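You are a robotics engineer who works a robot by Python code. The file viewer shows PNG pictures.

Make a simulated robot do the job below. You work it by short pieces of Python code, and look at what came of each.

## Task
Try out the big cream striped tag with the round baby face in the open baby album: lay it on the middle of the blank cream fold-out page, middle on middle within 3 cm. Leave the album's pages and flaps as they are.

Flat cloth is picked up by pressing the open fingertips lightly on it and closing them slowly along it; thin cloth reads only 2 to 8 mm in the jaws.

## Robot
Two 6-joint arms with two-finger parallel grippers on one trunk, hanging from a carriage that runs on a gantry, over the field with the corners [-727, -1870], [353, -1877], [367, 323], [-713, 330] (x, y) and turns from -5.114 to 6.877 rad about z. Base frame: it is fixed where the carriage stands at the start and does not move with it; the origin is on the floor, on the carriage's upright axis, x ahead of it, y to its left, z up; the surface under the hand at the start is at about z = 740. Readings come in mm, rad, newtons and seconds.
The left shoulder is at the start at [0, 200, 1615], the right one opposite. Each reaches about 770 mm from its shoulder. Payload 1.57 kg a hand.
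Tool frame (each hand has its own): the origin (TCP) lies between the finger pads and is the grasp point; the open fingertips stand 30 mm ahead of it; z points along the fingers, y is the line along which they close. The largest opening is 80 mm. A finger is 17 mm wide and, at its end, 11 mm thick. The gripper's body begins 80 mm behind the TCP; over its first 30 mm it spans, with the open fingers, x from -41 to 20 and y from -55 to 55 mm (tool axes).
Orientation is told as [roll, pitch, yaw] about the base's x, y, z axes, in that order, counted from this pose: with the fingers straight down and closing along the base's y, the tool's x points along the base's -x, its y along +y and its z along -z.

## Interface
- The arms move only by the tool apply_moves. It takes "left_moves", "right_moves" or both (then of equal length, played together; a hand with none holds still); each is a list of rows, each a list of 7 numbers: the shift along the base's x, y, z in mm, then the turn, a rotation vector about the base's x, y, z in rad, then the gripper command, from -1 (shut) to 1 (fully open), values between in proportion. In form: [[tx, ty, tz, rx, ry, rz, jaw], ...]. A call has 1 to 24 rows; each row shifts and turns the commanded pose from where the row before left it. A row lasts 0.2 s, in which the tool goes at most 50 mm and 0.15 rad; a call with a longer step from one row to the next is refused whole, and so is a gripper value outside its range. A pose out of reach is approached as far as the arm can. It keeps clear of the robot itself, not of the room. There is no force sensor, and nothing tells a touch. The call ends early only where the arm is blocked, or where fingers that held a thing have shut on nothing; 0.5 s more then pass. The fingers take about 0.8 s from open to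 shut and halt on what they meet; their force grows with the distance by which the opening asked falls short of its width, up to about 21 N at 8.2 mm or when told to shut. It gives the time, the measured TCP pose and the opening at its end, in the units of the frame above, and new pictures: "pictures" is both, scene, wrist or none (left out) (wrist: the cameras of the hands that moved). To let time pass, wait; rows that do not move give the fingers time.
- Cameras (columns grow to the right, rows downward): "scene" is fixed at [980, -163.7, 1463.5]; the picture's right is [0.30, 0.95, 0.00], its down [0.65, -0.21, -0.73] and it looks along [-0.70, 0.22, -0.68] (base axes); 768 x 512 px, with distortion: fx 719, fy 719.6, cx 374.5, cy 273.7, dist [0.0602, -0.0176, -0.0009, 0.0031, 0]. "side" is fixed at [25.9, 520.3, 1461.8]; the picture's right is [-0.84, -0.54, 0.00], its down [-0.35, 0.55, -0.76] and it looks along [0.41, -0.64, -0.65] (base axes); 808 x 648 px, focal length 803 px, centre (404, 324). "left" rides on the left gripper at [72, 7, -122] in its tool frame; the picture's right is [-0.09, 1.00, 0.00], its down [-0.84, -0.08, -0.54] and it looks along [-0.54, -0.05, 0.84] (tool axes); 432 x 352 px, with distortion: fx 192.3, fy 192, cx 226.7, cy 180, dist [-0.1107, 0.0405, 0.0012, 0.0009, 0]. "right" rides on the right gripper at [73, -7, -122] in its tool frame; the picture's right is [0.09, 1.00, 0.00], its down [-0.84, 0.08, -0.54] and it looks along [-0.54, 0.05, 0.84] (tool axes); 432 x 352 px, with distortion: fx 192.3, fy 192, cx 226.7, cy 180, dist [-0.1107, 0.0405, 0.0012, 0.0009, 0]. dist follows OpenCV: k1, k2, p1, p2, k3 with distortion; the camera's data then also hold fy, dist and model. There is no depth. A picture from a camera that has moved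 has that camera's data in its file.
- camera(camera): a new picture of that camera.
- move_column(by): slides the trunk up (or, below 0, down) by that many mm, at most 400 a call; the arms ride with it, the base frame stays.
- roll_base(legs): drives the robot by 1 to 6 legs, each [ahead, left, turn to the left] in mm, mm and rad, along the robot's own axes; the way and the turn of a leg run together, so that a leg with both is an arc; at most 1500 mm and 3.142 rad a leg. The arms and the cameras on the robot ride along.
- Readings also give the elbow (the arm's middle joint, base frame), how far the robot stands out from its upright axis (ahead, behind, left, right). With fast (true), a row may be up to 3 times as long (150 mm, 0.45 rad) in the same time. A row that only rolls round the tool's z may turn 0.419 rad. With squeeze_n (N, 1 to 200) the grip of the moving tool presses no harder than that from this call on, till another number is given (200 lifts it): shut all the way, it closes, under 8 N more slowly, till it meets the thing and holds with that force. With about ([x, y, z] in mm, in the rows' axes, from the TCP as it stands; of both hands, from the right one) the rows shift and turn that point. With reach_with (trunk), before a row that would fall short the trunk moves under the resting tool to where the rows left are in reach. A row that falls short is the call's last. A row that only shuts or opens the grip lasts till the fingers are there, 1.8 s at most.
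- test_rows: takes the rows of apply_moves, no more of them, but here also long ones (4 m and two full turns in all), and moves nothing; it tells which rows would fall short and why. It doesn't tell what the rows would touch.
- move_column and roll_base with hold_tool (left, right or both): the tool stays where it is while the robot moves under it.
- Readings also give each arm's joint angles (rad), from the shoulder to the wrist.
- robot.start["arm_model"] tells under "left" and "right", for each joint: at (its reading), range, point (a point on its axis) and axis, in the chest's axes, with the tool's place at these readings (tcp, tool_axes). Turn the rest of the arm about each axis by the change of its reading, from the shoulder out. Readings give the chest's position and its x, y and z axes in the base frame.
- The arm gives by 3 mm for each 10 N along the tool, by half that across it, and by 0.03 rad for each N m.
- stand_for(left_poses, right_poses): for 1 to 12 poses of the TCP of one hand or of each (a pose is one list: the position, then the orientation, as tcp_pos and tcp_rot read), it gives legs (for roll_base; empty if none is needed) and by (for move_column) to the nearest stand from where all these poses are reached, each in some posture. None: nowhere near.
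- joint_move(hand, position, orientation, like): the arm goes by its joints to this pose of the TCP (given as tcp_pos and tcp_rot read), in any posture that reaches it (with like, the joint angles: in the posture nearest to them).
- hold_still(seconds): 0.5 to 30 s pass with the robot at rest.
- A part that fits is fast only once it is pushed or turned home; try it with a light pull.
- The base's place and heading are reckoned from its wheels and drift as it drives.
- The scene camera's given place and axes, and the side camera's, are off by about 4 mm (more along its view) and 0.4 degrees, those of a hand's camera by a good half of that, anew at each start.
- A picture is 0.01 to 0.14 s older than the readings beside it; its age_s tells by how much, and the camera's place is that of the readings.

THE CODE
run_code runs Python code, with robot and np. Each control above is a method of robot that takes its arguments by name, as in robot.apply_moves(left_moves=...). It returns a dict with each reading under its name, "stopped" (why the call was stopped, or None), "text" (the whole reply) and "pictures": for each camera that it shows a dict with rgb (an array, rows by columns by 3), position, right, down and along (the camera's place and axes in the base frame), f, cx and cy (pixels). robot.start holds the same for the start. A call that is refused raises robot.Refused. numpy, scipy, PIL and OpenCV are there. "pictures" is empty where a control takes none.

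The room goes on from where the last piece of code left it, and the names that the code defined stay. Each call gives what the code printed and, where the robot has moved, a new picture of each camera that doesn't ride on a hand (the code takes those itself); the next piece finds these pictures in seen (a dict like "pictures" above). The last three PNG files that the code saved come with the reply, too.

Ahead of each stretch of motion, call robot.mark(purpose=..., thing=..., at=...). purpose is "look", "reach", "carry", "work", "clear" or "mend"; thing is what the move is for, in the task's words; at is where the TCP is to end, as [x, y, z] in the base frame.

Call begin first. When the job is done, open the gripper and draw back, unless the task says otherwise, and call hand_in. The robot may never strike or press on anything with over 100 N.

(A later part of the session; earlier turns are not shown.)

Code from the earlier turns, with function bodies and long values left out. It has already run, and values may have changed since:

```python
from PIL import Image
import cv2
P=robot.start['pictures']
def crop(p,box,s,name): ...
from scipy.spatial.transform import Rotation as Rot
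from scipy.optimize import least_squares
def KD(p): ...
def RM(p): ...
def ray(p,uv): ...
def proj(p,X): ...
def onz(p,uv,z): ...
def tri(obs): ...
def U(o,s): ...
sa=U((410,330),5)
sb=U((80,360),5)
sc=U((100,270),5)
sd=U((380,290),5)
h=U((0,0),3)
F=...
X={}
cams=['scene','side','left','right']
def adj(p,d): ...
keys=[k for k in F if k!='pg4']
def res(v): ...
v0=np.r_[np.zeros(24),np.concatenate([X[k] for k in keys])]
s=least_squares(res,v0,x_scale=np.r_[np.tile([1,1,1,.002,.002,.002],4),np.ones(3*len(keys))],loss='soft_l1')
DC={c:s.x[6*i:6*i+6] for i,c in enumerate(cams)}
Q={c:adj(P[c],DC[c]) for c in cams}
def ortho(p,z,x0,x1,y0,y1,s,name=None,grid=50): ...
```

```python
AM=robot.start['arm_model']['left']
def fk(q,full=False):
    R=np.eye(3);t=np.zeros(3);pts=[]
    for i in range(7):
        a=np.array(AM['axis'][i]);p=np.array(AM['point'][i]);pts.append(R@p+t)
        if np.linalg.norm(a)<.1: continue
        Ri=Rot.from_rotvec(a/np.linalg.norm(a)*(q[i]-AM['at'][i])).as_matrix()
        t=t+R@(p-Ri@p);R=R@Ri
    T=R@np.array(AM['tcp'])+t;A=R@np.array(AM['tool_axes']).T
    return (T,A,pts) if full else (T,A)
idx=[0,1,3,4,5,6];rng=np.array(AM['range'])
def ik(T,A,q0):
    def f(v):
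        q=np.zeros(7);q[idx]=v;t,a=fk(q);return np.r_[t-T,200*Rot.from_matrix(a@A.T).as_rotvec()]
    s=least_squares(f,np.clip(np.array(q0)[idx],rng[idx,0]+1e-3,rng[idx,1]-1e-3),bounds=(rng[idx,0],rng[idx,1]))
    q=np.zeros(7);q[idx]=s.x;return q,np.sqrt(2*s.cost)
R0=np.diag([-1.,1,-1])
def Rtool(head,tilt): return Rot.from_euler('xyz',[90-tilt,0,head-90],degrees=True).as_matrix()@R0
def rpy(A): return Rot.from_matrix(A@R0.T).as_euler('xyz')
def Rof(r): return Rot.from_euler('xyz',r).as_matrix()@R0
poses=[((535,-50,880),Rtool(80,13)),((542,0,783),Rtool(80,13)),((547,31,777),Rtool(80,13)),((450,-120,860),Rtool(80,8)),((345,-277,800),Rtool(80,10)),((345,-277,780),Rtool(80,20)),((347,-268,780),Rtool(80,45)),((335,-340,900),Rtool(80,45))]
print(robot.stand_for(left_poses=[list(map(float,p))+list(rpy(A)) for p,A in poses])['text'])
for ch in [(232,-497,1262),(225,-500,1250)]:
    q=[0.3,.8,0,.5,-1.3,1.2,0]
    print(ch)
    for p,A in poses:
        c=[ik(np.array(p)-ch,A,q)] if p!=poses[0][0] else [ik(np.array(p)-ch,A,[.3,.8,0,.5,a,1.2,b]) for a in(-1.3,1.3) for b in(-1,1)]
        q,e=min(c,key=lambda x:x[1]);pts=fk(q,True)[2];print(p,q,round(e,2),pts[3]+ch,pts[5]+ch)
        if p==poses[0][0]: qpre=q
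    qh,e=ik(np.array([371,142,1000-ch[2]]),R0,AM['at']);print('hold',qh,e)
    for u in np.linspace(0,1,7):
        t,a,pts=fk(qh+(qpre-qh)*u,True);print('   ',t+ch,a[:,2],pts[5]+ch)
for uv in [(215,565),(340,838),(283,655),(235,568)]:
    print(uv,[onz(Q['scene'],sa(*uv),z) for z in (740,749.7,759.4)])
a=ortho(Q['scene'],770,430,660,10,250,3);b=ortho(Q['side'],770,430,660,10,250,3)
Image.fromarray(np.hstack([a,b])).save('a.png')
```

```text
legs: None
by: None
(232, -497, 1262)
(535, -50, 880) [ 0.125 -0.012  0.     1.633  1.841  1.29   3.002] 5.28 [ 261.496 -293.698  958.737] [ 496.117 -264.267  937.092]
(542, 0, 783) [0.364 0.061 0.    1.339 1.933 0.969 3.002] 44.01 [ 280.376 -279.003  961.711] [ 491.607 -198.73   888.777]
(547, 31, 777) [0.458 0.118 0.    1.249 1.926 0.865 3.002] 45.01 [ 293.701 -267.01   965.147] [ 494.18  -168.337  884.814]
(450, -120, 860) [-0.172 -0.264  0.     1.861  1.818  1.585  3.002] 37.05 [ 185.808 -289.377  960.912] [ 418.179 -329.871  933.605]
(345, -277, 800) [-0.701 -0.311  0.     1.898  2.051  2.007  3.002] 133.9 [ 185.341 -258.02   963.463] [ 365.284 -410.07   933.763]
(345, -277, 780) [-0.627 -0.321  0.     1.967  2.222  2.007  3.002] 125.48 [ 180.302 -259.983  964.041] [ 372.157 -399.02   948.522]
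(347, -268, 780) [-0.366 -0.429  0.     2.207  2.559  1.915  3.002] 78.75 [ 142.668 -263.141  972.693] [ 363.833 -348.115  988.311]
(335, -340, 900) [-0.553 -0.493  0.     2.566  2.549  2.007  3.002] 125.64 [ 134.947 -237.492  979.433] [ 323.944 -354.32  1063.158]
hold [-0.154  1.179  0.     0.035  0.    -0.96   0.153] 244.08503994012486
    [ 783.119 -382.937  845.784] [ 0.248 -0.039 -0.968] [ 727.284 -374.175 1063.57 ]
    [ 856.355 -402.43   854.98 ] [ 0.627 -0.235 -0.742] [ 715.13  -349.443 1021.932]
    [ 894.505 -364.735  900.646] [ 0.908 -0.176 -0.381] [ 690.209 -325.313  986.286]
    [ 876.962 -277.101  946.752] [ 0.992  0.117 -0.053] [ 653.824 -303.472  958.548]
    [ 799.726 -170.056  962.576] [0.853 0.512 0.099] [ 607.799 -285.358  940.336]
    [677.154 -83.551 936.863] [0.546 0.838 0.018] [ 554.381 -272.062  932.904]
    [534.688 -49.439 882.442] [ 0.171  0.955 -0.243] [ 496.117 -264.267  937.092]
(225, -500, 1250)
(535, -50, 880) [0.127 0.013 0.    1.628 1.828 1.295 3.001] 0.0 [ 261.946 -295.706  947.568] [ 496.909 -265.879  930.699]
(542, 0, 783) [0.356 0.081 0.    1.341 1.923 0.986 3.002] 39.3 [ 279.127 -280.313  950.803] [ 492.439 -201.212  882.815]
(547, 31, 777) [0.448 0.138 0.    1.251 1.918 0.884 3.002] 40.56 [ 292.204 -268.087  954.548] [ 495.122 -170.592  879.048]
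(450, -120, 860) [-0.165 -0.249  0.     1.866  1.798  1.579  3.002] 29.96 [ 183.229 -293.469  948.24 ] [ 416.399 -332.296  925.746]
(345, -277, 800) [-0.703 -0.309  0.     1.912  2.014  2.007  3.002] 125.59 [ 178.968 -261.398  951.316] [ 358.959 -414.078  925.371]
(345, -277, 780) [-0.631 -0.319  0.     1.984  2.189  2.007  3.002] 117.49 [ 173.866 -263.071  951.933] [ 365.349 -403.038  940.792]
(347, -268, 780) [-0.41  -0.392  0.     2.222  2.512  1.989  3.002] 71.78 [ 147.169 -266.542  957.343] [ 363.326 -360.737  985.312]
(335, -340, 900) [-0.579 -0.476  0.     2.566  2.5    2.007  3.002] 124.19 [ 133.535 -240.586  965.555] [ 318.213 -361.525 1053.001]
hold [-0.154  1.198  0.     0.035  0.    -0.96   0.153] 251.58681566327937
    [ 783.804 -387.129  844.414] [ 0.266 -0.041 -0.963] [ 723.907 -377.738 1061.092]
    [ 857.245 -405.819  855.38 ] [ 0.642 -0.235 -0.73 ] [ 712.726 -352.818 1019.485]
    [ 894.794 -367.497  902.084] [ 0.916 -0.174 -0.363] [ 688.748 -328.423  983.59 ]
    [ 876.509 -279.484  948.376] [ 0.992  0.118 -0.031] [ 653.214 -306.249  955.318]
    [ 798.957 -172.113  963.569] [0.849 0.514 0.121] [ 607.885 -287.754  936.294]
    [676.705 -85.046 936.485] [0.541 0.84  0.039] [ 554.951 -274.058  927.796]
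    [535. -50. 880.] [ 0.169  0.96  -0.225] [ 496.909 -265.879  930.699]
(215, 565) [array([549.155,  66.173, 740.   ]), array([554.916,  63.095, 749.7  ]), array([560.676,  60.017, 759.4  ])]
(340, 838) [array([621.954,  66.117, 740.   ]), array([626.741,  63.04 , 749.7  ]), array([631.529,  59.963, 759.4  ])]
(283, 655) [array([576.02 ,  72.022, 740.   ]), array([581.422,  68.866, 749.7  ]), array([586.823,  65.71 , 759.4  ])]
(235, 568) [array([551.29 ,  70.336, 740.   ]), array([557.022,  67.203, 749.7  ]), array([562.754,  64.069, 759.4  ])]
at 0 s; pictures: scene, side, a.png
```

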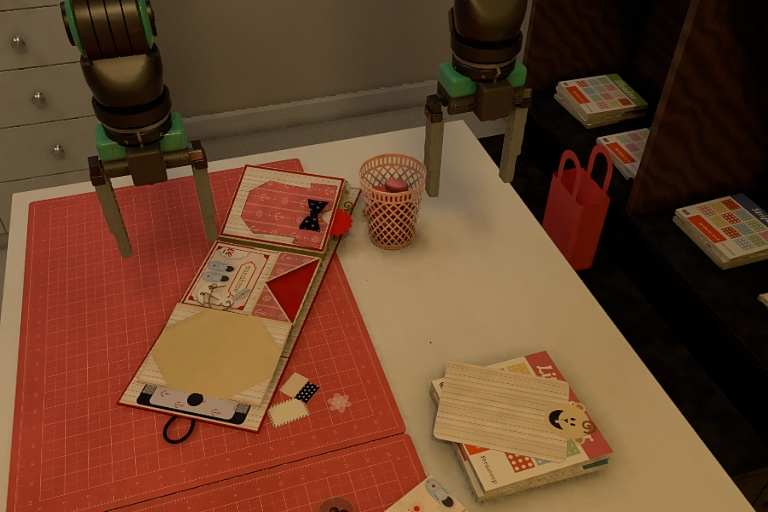

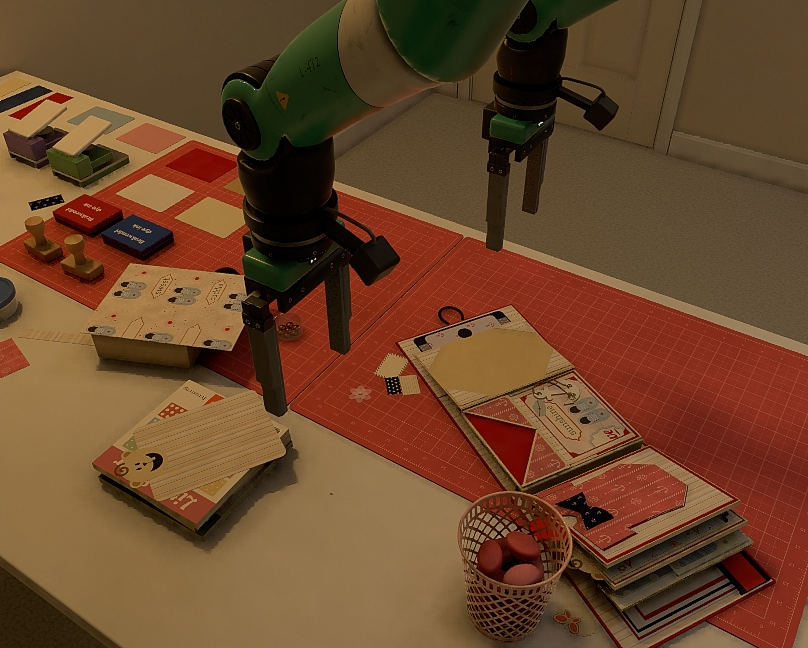

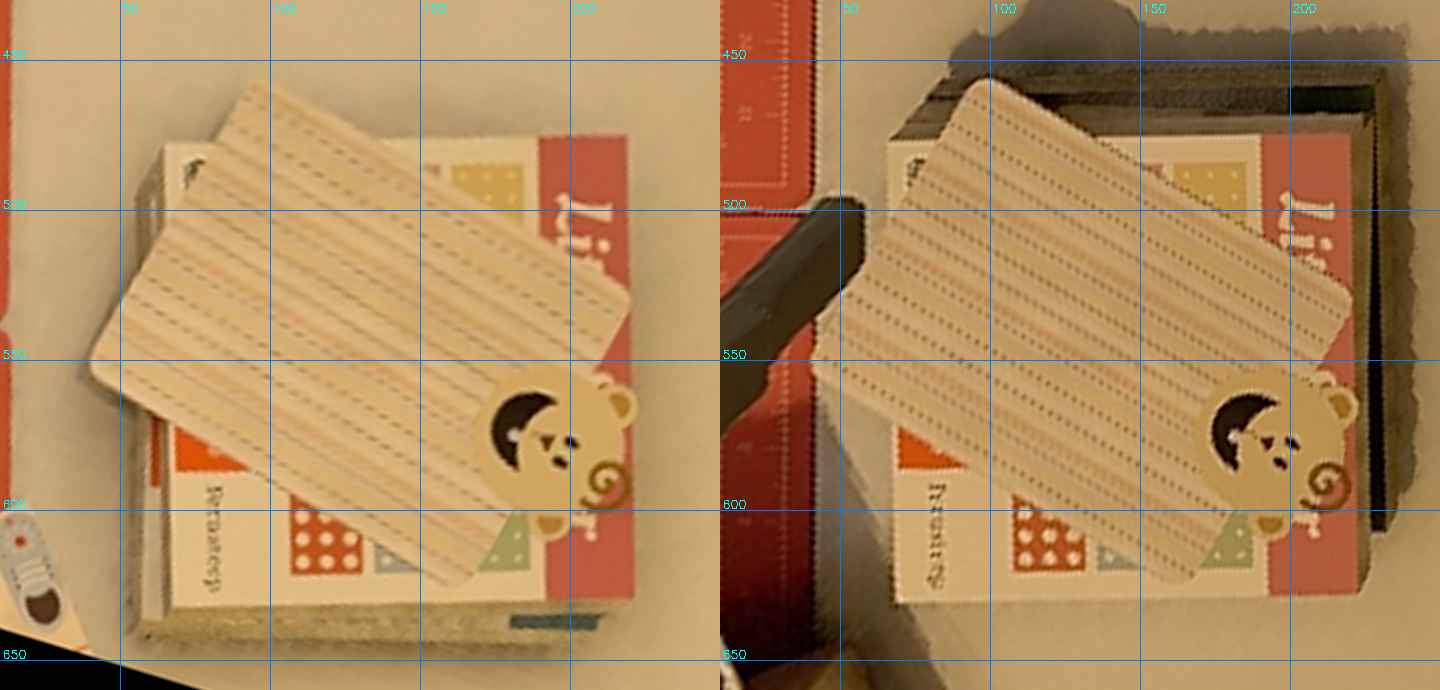

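```python
FL=np.diag([-1.,-1,1])
def Rt(head,tilt): return Rtool(head,tilt)@FL
print('sweet corner',tri([(Q['scene'],sa(98,727)),(Q['side'],np.array([231.5,351])),(Q['left'],h(549,655))]))
print('beads',tri([(Q['right'],h(783,662)),(Q['side'],np.array([288,329.5]))]))
ps=[((535,-50,880),13),((547,31,777),13),((450,-120,860),8),((345,-277,800),10),((345,-277,780),20),((347,-268,780),45),((335,-340,880),45)]
out=[]
for sx in (150,200,250,300,345):
  for sy in (-350,-400,-450,-500,-550):
    hd=np.hypot(509-sx,-185-sy)
    if hd>480: continue
    sz=828+np.sqrt(527**2-hd**2)
    ch=np.array([sx,sy-200,sz]);q=[0.7,.5,0,.6,1.2,1.0,0];m=9;E=0;qs=[];ez=2000
    for p,t in ps:
        q,e=ik(np.array(p)-ch,Rt(80,t),q);E=max(E,e);qs.append(q)
        m=min(m,(q-rng[:,0])[idx].min(),(rng[:,1]-q)[idx].min());ez=min(ez,fk(q,True)[2][3][2]+sz)
    qs=np.array(qs)
    print(sx,sy,round(sz),'err',round(E,1),'margin',round(m,2),'elbow z',round(ez),qs.min(0)[idx].round(2),qs.max(0)[idx].round(2))
print(robot.stand_for(left_poses=[list(map(float,p))+list(rpy(Rt(80,t))) for p,t in ps])['text'])
```

```text
sweet corner (array([607.005,  13.798, 786.688]), [array([1. , 0.1]), array([-0.1, -0.3]), array([-0.4, -0.3])])
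beads (array([605.535, -89.294, 749.006]), [array([ 0.1, -0.6]), array([-0.6, -0.9])])
150 -350 1177 err 87.5 margin 0.0 elbow z 873 [-0.68 -0.32  0.72  1.62  0.93 -0.39] [0.43 0.53 2.55 2.28 2.01 0.23]
150 -400 1148 err 73.4 margin 0.0 elbow z 846 [-0.54 -0.3   0.72  1.65  0.83 -0.52] [0.54 0.6  2.57 2.29 2.01 0.13]
150 -450 1108 err 71.1 margin 0.0 elbow z 804 [-0.29 -0.35  0.72  1.72  0.75 -0.75] [ 0.64  0.69  2.57  2.36  2.01 -0.02]
150 -500 1051 err 80.1 margin 0.0 elbow z 750 [-0.11 -0.32  0.72  1.75  0.7  -1.16] [ 0.72  0.82  2.57  2.41  2.01 -0.23]
200 -350 1222 err 81.6 margin 0.0 elbow z 918 [-0.77 -0.51  0.72  1.5   0.88 -0.28] [0.49 0.41 2.57 2.37 2.01 0.39]
200 -400 1197 err 63.0 margin 0.0 elbow z 893 [-0.66 -0.49  0.72  1.51  0.76 -0.42] [0.61 0.48 2.57 2.34 2.01 0.3 ]
200 -450 1163 err 58.7 margin 0.0 elbow z 858 [-0.4  -0.52  0.72  1.58  0.67 -0.6 ] [0.71 0.57 2.57 2.43 2.01 0.17]
200 -500 1116 err 73.9 margin 0.0 elbow z 812 [-0.09 -0.55  0.72  1.72  0.59 -0.96] [ 0.8   0.68  2.57  2.59  2.01 -0.03]
200 -550 1049 err 93.6 margin 0.0 elbow z 748 [ 0.19 -0.46  0.72  1.87  0.56 -1.28] [ 0.87  0.82  2.57  2.65  2.01 -0.32]
250 -350 1256 err 81.6 margin 0.0 elbow z 953 [-0.89 -0.66  0.72  1.37  0.82 -0.18] [0.57 0.31 2.55 2.53 2.01 0.65]
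250 -400 1233 err 58.2 margin 0.0 elbow z 932 [-0.79 -0.67  0.72  1.35  0.7  -0.34] [0.69 0.38 2.57 2.38 2.01 0.52]
250 -450 1203 err 48.0 margin 0.0 elbow z 901 [-0.67 -0.68  0.72  1.4   0.59 -0.53] [0.8  0.47 2.57 2.45 2.01 0.39]
250 -500 1162 err 66.6 margin 0.0 elbow z 857 [-0.26 -0.71  0.72  1.53  0.5  -1.02] [0.88 0.57 2.57 2.73 2.01 0.17]
250 -550 1106 err 95.2 margin 0.0 elbow z 802 [ 0.28 -0.66  0.72  1.78  0.44 -1.29] [ 1.03  0.7   2.57  2.86  2.01 -0.13]
300 -350 1283 err 88.1 margin 0.0 elbow z 979 [-1.47 -0.76  0.25  1.2   0.77 -0.07] [0.67 0.22 2.52 2.86 2.01 1.45]
300 -400 1261 err 62.4 margin 0.0 elbow z 957 [-0.9  -0.8   0.72  1.16  0.64 -0.26] [0.8  0.29 2.57 2.55 2.01 0.74]
300 -450 1233 err 59.0 margin 0.0 elbow z 930 [ 0.75 -1.15  0.72 -1.72 -0.62 -0.49] [1.87 0.38 2.57 2.09 0.74 3.  ]
300 -500 1195 err 52.8 margin 0.0 elbow z 893 [ 0.67 -1.1   0.72  1.3   0.31 -1.22] [1.2  0.49 2.57 2.86 0.96 0.41]
300 -550 1146 err 88.6 margin 0.0 elbow z 841 [ 0.97 -0.91  0.72  1.57  0.07 -1.32] [1.39 0.61 2.57 2.86 1.27 0.08]
345 -350 1301 err 98.5 margin 0.0 elbow z 996 [-1.41 -0.81  0.37  1.01  0.72  0.02] [0.79 0.14 2.46 2.86 2.01 1.43]
345 -400 1280 err 50.3 margin 0.0 elbow z 977 [ 0.72 -1.15  0.72  0.28  0.58 -1.16] [1.19 0.22 2.49 2.86 0.83 1.41]
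345 -450 1253 err 22.6 margin 0.0 elbow z 948 [ 0.76 -1.15  0.72  0.82  0.36 -1.27] [1.3  0.32 2.57 2.86 0.75 1.01]
345 -500 1217 err 34.9 margin 0.0 elbow z 916 [-1.25 -1.15  0.72  1.02  0.27 -0.81] [1.18 0.43 2.57 2.79 1.86 1.12]
345 -550 1171 err 73.1 margin 0.0 elbow z 867 [ 1.08 -0.83  0.72  0.23 -0.96 -1.25] [1.87 0.55 2.57 2.81 0.66 1.24]
legs: None
by: None
at 0 s; pictures: scene, side
```

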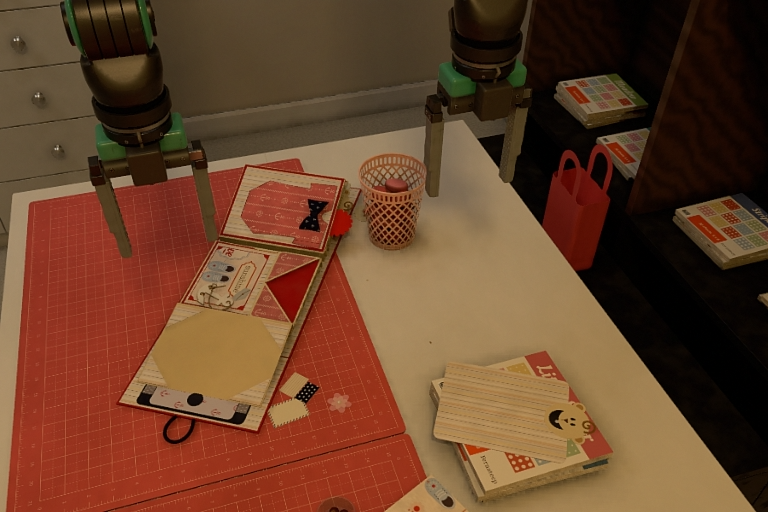

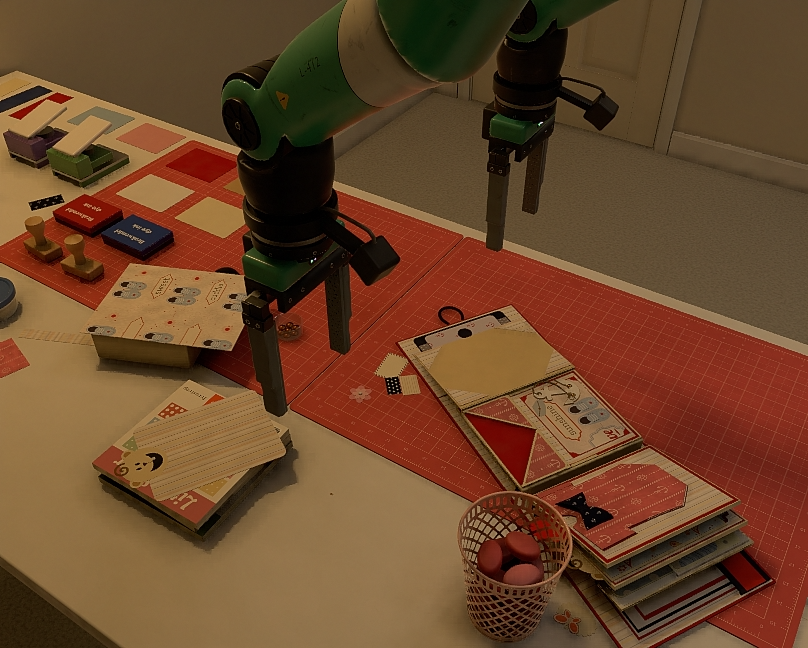

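```python
ch=np.array([205,-440,1244.]);q=[0.2,.3,0,.8,1.7,1.2,0]
for p,t in [((533,-48,825),13),((547.6,34.2,776.7),13),((547.6,34.2,765),13),((520,-10,850),6),((500,-40,850),6),((510,-20,775),18),((510,-20,780),45),((500,-70,850),45)]:
    q,e=ik(np.array(p)-ch,Rt(80,t),q);pts=fk(q,True)[2];print(p,q,round(e,1),pts[3]+ch,pts[5]+ch)
    if p[0]==533:qpre=q
q0=np.array(AM['at'])
for u in np.linspace(0,1,7):
    t,a,pts=fk(q0+(qpre-q0)*u,True);print('   ',t+[205,-440,1614],a[:,2])
W=np.array([[548,-640,570],[548,-700,570],[450,-790,570],[345,-945,570],[345,-1000,570],[548,-640,0],[345,-945,0]],float)
for c,n in(('side','a.png'),('right','b.png')):
    im=np.clip(255*(np.asarray(P[c]['rgb'])/255.)**.7,0,255).astype(np.uint8).copy()
    uv=proj(Q[c],W);print(c,uv)
    for u in uv: cv2.circle(im,(int(np.clip(u[0],-9999,9999)),int(np.clip(u[1],-9999,9999))),4,(0,100,255),-1)
    Image.fromarray(im).save(n)
```

```text
(533, -48, 825) [-0.081  0.103  0.     1.308  1.782  1.444  0.136] 0.0 [ 269.027 -245.585  946.131] [ 494.993 -263.933  875.532]
(547.6, 34.2, 776.7) [0.191 0.275 0.    0.836 1.623 1.147 0.407] 0.0 [ 317.334 -218.744  961.574] [ 509.592 -181.734  827.226]
(547.6, 34.2, 765) [0.191 0.322 0.    0.697 1.581 1.144 0.508] 0.0 [ 330.242 -216.256  967.262] [ 509.591 -181.735  815.524]
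(520, -10, 850) [0.037 0.053 0.    1.36  1.643 1.347 0.138] 0.0 [ 254.425 -238.604  943.324] [ 481.208 -230.389  873.435]
(500, -40, 850) [-0.077 -0.013  0.     1.439  1.661  1.46   0.136] 0.0 [ 234.173 -242.676  940.692] [ 461.208 -260.389  873.435]
(510, -20, 775) [0.036 0.063 0.    1.217 1.822 1.288 0.221] 0.0 [ 257.39  -238.509  943.827] [ 472.903 -230.775  844.447]
(510, -20, 780) [ 0.226  0.046  0.     1.65   2.417  1.384 -0.377] 0.0 [ 251.027 -229.827  942.965] [ 482.428 -176.745  939.047]
(500, -70, 850) [ 0.052  0.022  0.     1.977  2.371  1.721 -0.458] 0.0 [ 244.965 -238.35   941.923] [ 472.427 -226.744 1009.048]
    [ 576.1 -297.8  998.7] [-0.    -0.001 -1.   ]
    [ 668.153 -341.384 1025.302] [ 0.443 -0.22  -0.869]
    [ 739.979 -329.64  1095.339] [ 0.808 -0.194 -0.556]
    [ 764.113 -263.607 1172.026] [ 0.971  0.074 -0.226]
    [ 729.63  -169.662 1220.664] [ 0.884  0.466 -0.032]
    [ 645.206  -86.76  1225.184] [ 0.584  0.81  -0.045]
    [ 533.  -48. 1195.] [ 0.169  0.96  -0.225]
side [[501.071 251.886]
 [515.13  236.957]
 [579.905 230.42 ]
 [657.479 210.306]
 [666.247 198.385]
 [481.913 448.641]
 [610.78  403.654]]
right [[  81.087  152.767]
 [  62.926  151.546]
 [  18.429  118.027]
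 [-111.825   53.992]
 [-166.975   41.565]
 [ 145.361  110.075]
 [  83.304   67.111]]
at 0 s; pictures: a.png, b.png
```

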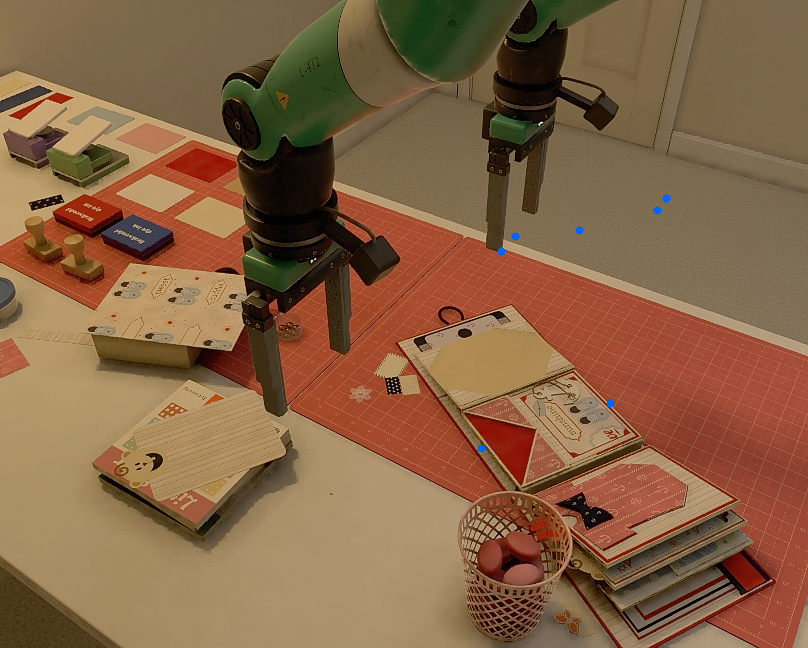

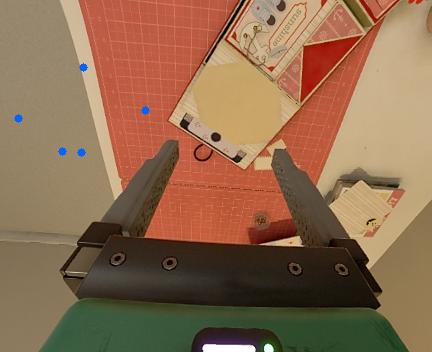

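```python
robot.mark(purpose='reach',thing='big cream striped tag with the round baby face',at=[547.6,34.2,776.7])
r=robot.roll_base(legs=[[203,-440,0]]);print(r['text'])
if not r['stopped']:
    r=robot.joint_move(hand='left',position=[533,-48,1195],orientation=list(map(float,rpy(Rt(80,13)))),like=list(map(float,qpre)));print(r['text'])
pr=robot.camera(camera='right')['pictures']['right'];crop(pr,(0,0,432,352),2,'a.png')
pl1=robot.camera(camera='left')['pictures']['left'];crop(pl1,(0,0,432,352),3,'b.png')
```

```text
time: 3.0
left_tcp_pos: [573.7, -299.3, 999.1]
left_tcp_rot: [-0.002, 0.001, 0.003]
left_gripper_width: 79.9
left_joint angles: [-0.152, 0.616, 0.0, 0.344, 0.002, -0.96, 0.154]
left_elbow: [401.9, -272.8, 1385.5]
right_tcp_pos: [544.6, -642.0, 974.8]
right_tcp_rot: [0.001, -0.001, 0.0]
right_gripper_width: 79.9
right_joint angles: [0.0, 0.482, 0.0, 0.478, 0.0, -0.96, 0.0]
right_elbow: [372.3, -642.6, 1361.4]
trunk travel left (down, up): [-614.0, 22.0]
robot x, y, heading: [203.4, -440.6, 0.001]
stands out: [414.0, 94.0, 272.0, 263.0]
chest position: [201.2, -441.3, 1614.1]
chest axes: [[1.0, 0.0, 0.0], [0.0, 1.0, -0.0001], [0.0, 0.0001, 1.0]]
time: 6.5
left_tcp_pos: [532.4, -49.4, 1194.8]
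left_tcp_rot: [-1.341, -0.002, 2.968]
left_gripper_width: 79.9
left_joint angles: [-0.075, 0.112, 0.0, 1.299, 1.784, 1.44, 0.133]
left_elbow: [271.0, -248.9, 1317.2]
right_tcp_pos: [544.7, -642.4, 974.7]
right_tcp_rot: [0.001, -0.001, 0.0]
right_gripper_width: 79.9
right_joint angles: [0.0, 0.482, 0.0, 0.478, 0.0, -0.96, 0.0]
right_elbow: [374.3, -643.3, 1363.1]
trunk travel left (down, up): [-614.0, 22.0]
robot x, y, heading: [203.5, -441.1, 0.001]
stands out: [404.0, 94.0, 435.0, 263.0]
chest position: [201.4, -441.7, 1614.1]
chest axes: [[1.0, 0.0, 0.0], [0.0, 1.0, 0.0], [0.0, 0.0, 1.0]]
at 6 s; pictures: scene, side, a.png, b.png
```

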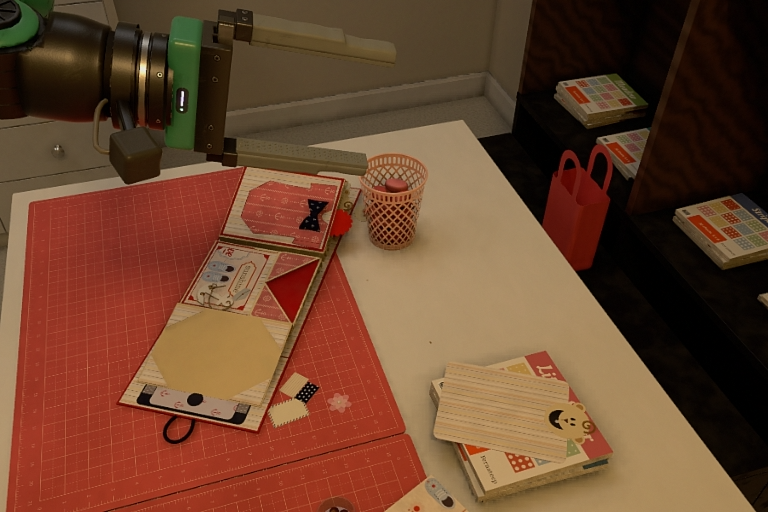

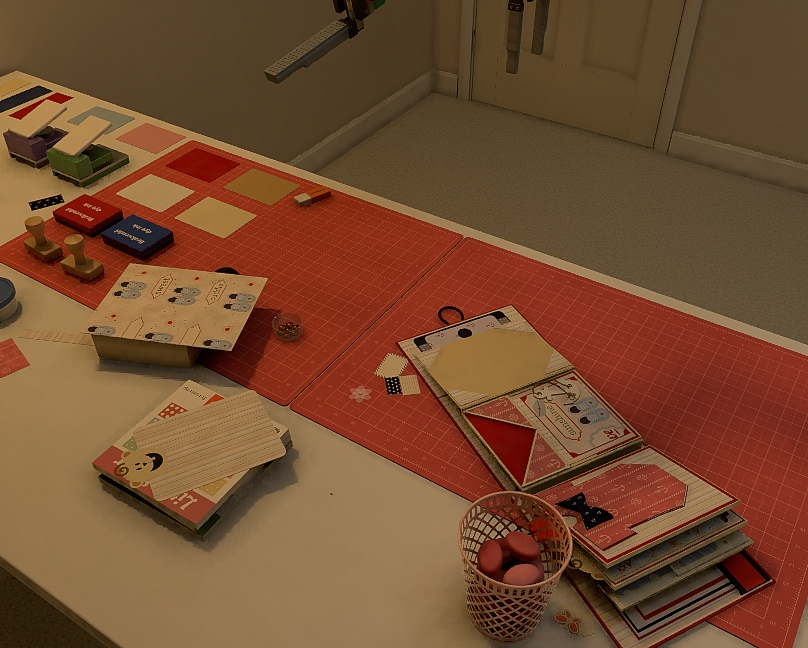

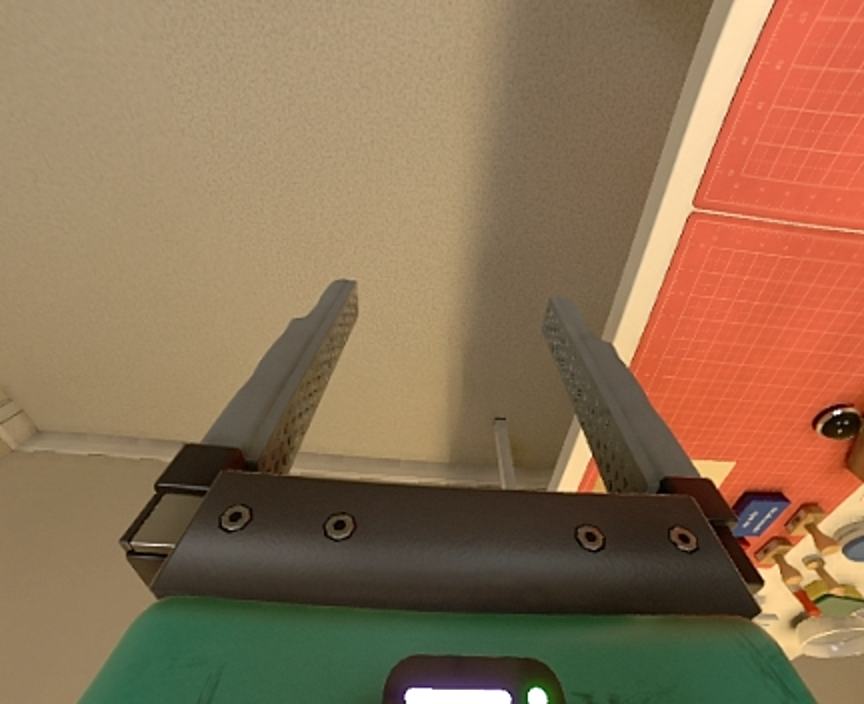

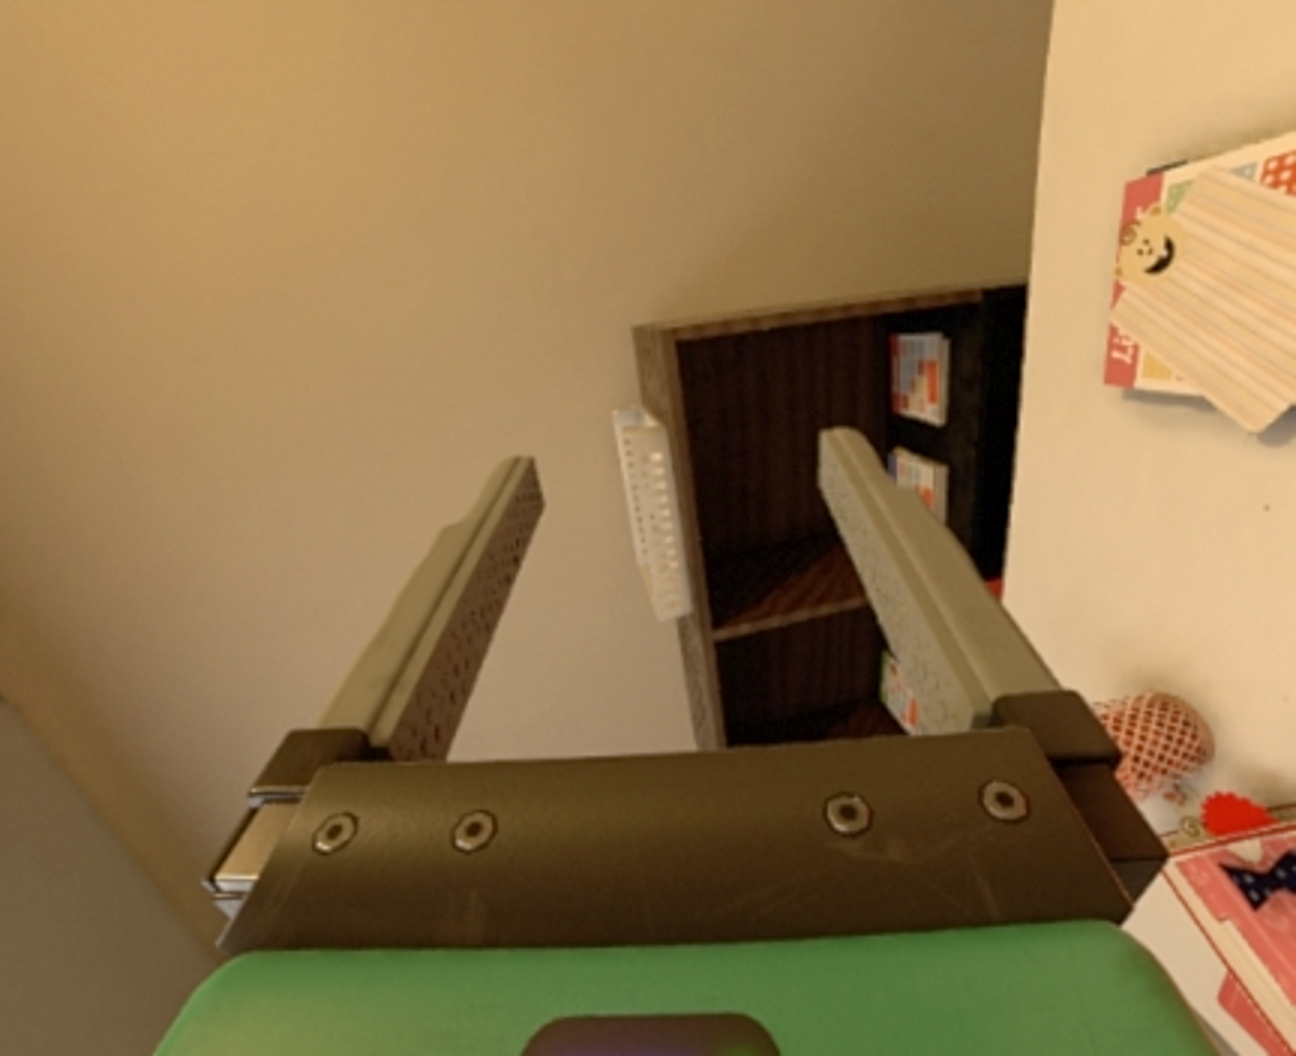

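```python
r_hi=r;seen_hi=dict(seen)
r=robot.move_column(by=-370);print(r['text'])
def cam(c): return robot.camera(camera=c)['pictures'][c]
def fing(T,A,w):
    L=[]
    for s_ in(1,-1):
        c=[np.array([x,s_*(w/2+y),30]) for x,y in((-8.5,0),(8.5,0),(8.5,11),(-8.5,11))]
        for i in range(4):
            L.append((c[i],c[(i+1)%4]));L.append((c[i],c[i]-[0,0,25]))
    return [(T+A@a,T+A@b) for a,b in L]
def show(p,box,s,name,L=(),pts=()):
    crop(p,box,s,name);im=np.array(Image.open(name))
    f=lambda x:tuple(int(round(v)) for v in ((proj(p,np.array(x,float))[0]-box[:2]+.5)*s-.5))
    for a,b in L: cv2.line(im,f(a),f(b),(0,255,255),1)
    for a in pts: cv2.circle(im,f(a),3,(0,0,255),-1)
    Image.fromarray(im).save(name)
def boxat(p,x,w,hh):
    u,v=proj(p,np.array(x,float))[0].astype(int);return (u-w//2,v-hh//2,u+w//2,v+hh//2)
def pose(r): return np.array(r['left_tcp_pos']),Rof(r['left_tcp_rot']),r['left_gripper_width']
def look(r,pts=(),W=180,H=150,s=6,ahead=30):
    T,A,w=pose(r);L=fing(T,A,w);o={}
    for c,n in(('scene','a.png'),('side','b.png')):
        o[c]=adj(cam(c),DC[c]);show(o[c],boxat(o[c],T+ahead*A[:,2],W,H),s,n,L,pts)
    o['left']=cam('left');show(o['left'],(110,40,370,290),4,'c.png',L,pts);return o
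o2=look(r,[X[k] for k in('tagA','tagB','tagC','tagD','bk1','bk2','bk3','bk4')])
```

```text
time: 11.3
left_tcp_pos: [532.5, -48.2, 826.4]
left_tcp_rot: [-1.342, -0.004, 2.966]
left_gripper_width: 79.9
left_joint angles: [-0.073, 0.115, 0.0, 1.295, 1.782, 1.438, 0.133]
left_elbow: [269.0, -246.0, 949.0]
right_tcp_pos: [544.8, -642.4, 604.4]
right_tcp_rot: [0.001, -0.001, 0.0]
right_gripper_width: 79.9
right_joint angles: [0.0, 0.48, 0.0, 0.483, 0.0, -0.963, 0.0]
right_elbow: [371.7, -642.6, 989.0]
trunk travel left (down, up): [-244.0, 392.0]
robot x, y, heading: [203.5, -441.1, 0.001]
stands out: [404.0, 94.0, 435.0, 263.0]
chest position: [201.5, -442.5, 1243.6]
chest axes: [[1.0, 0.0, 0.0], [0.0, 1.0, 0.0], [0.0, 0.0, 1.0]]
at 11 s; pictures: scene, side, a.png, b.png, c.png
```

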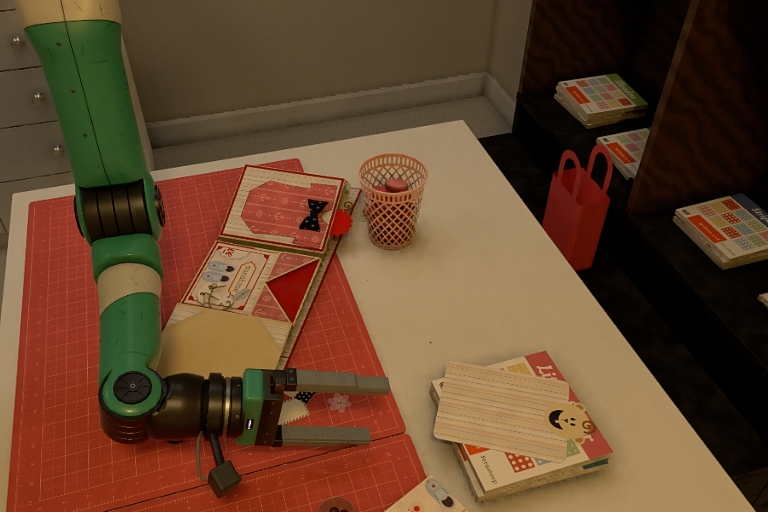

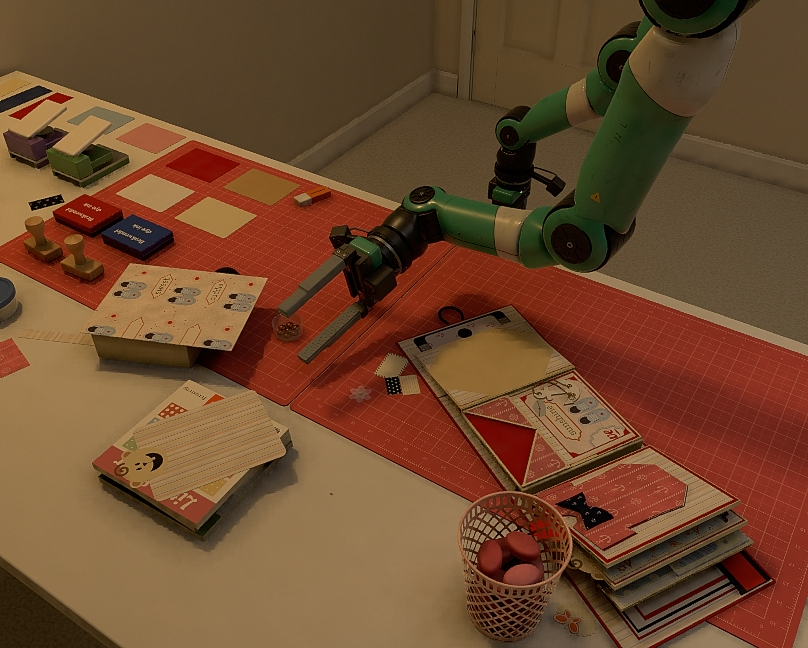

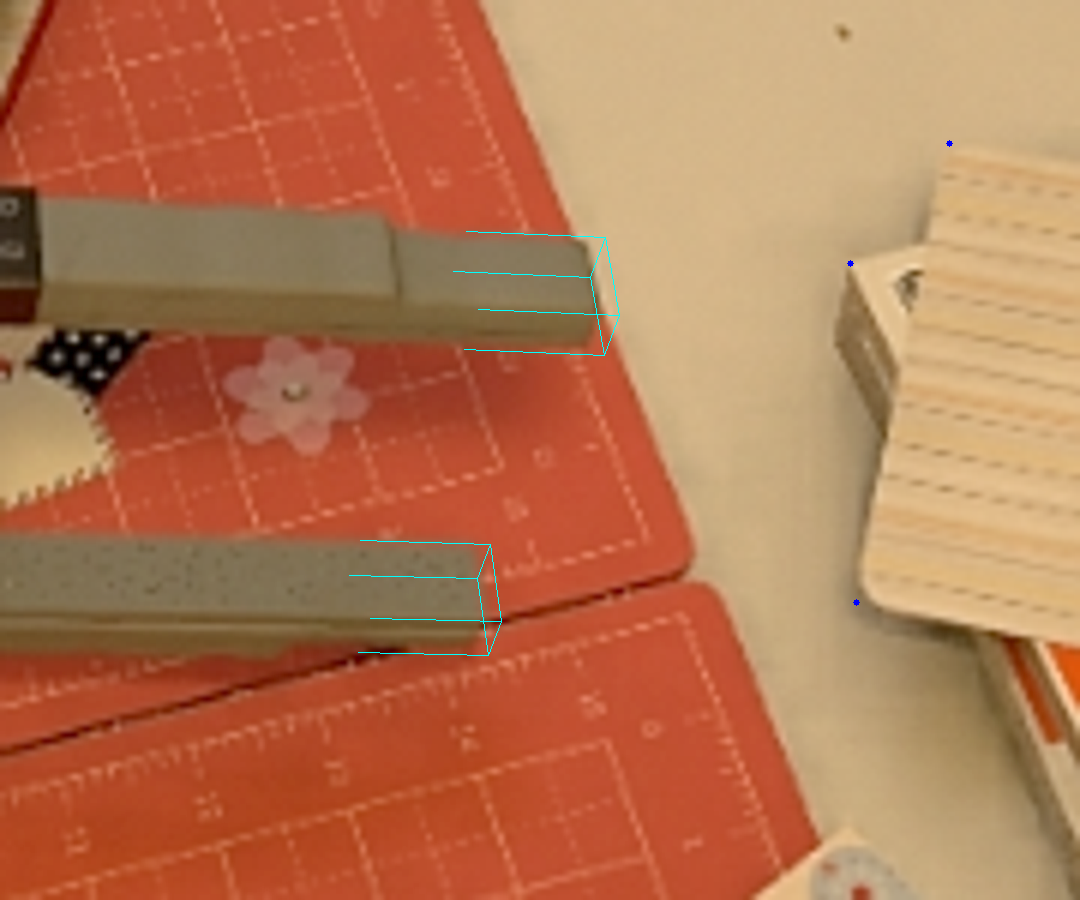

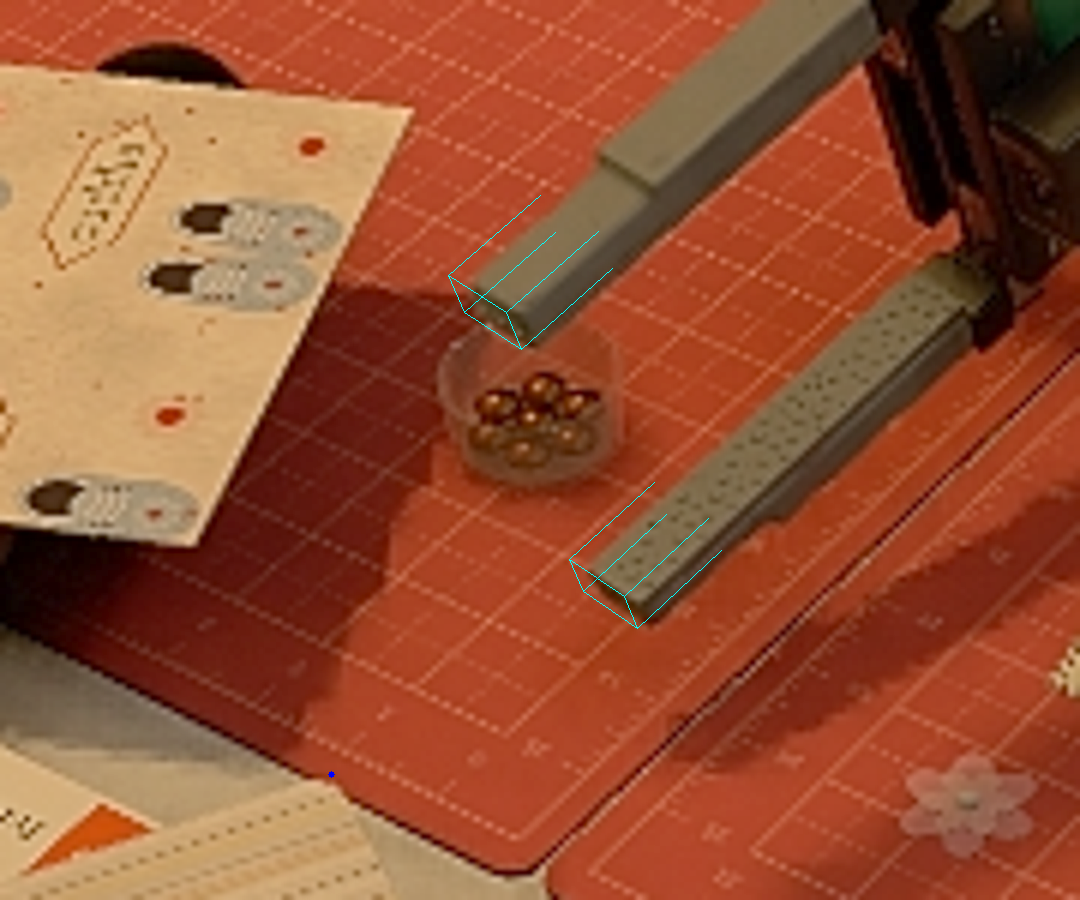

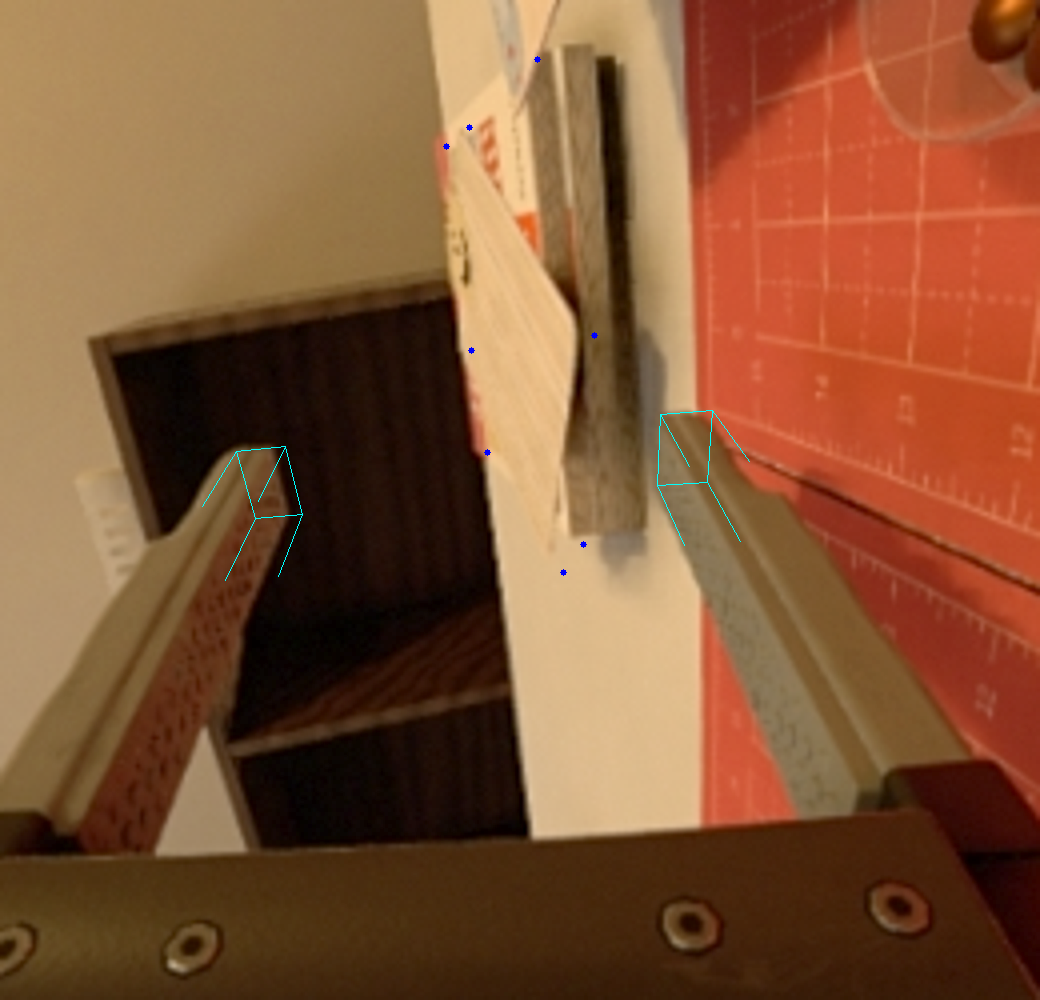

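```python
def jaw(w): return float(np.clip(-1+w/40,-1,1))
def rows_from(T,A,path):
    out=[]
    for t,a,w in path:
        out.append([*map(float,np.array(t)-T),*map(float,Rot.from_matrix(a@A.T).as_rotvec()),jaw(w)]);T=np.array(t,float);A=a
    return out
def ss(u): return u*u*(3-2*u)
def slerp(A,B,u): return Rot.from_rotvec(Rot.from_matrix(B@A.T).as_rotvec()*u).as_matrix()@A
def line(T,A,T1,A1,w,n): return [(T+(np.array(T1)-T)*ss(i/n),slerp(A,A1,ss(i/n)),w) for i in range(1,n+1)]
r2=r
T,A,w=pose(r);AG=Rt(80,13);G=np.array([548.8,35.7,777.7])
rows=rows_from(T,A,line(T,A,G-33*AG[:,2],AG,26,9))
t=robot.test_rows(left_moves=rows);print(t['text'])
r=robot.apply_moves(left_moves=rows);print(r['text'])
o3=look(r,[X[k] for k in('tagA','tagB','tagC','tagD','bk1','bk2','bk3','bk4')]);r3=r
```

```text
every row is in reach
time: 13.5
left_tcp_pos: [542.6, 3.0, 784.1]
left_tcp_rot: [-1.343, 0.004, 2.971]
left_gripper_width: 26.0
left_joint angles: [0.096, 0.232, 0.0, 0.937, 1.682, 1.237, 0.358]
left_elbow: [306.5, -231.1, 957.6]
right_tcp_pos: [544.6, -642.4, 604.1]
right_tcp_rot: [0.001, -0.001, 0.0]
right_gripper_width: 79.9
right_joint angles: [0.0, 0.48, 0.0, 0.482, 0.0, -0.962, 0.0]
right_elbow: [371.7, -642.6, 989.0]
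left joints allow a turn about the tool's z of: [3.316, -2.618]
trunk travel left (down, up): [-244.0, 392.0]
robot x, y, heading: [203.5, -441.1, 0.001]
stands out: [415.0, 94.0, 481.0, 263.0]
chest position: [201.5, -442.5, 1243.6]
chest axes: [[1.0, 0.0, 0.0], [0.0, 1.0, 0.0], [0.0, 0.0, 1.0]]
at 13 s; pictures: scene, side, a.png, b.png, c.png
```

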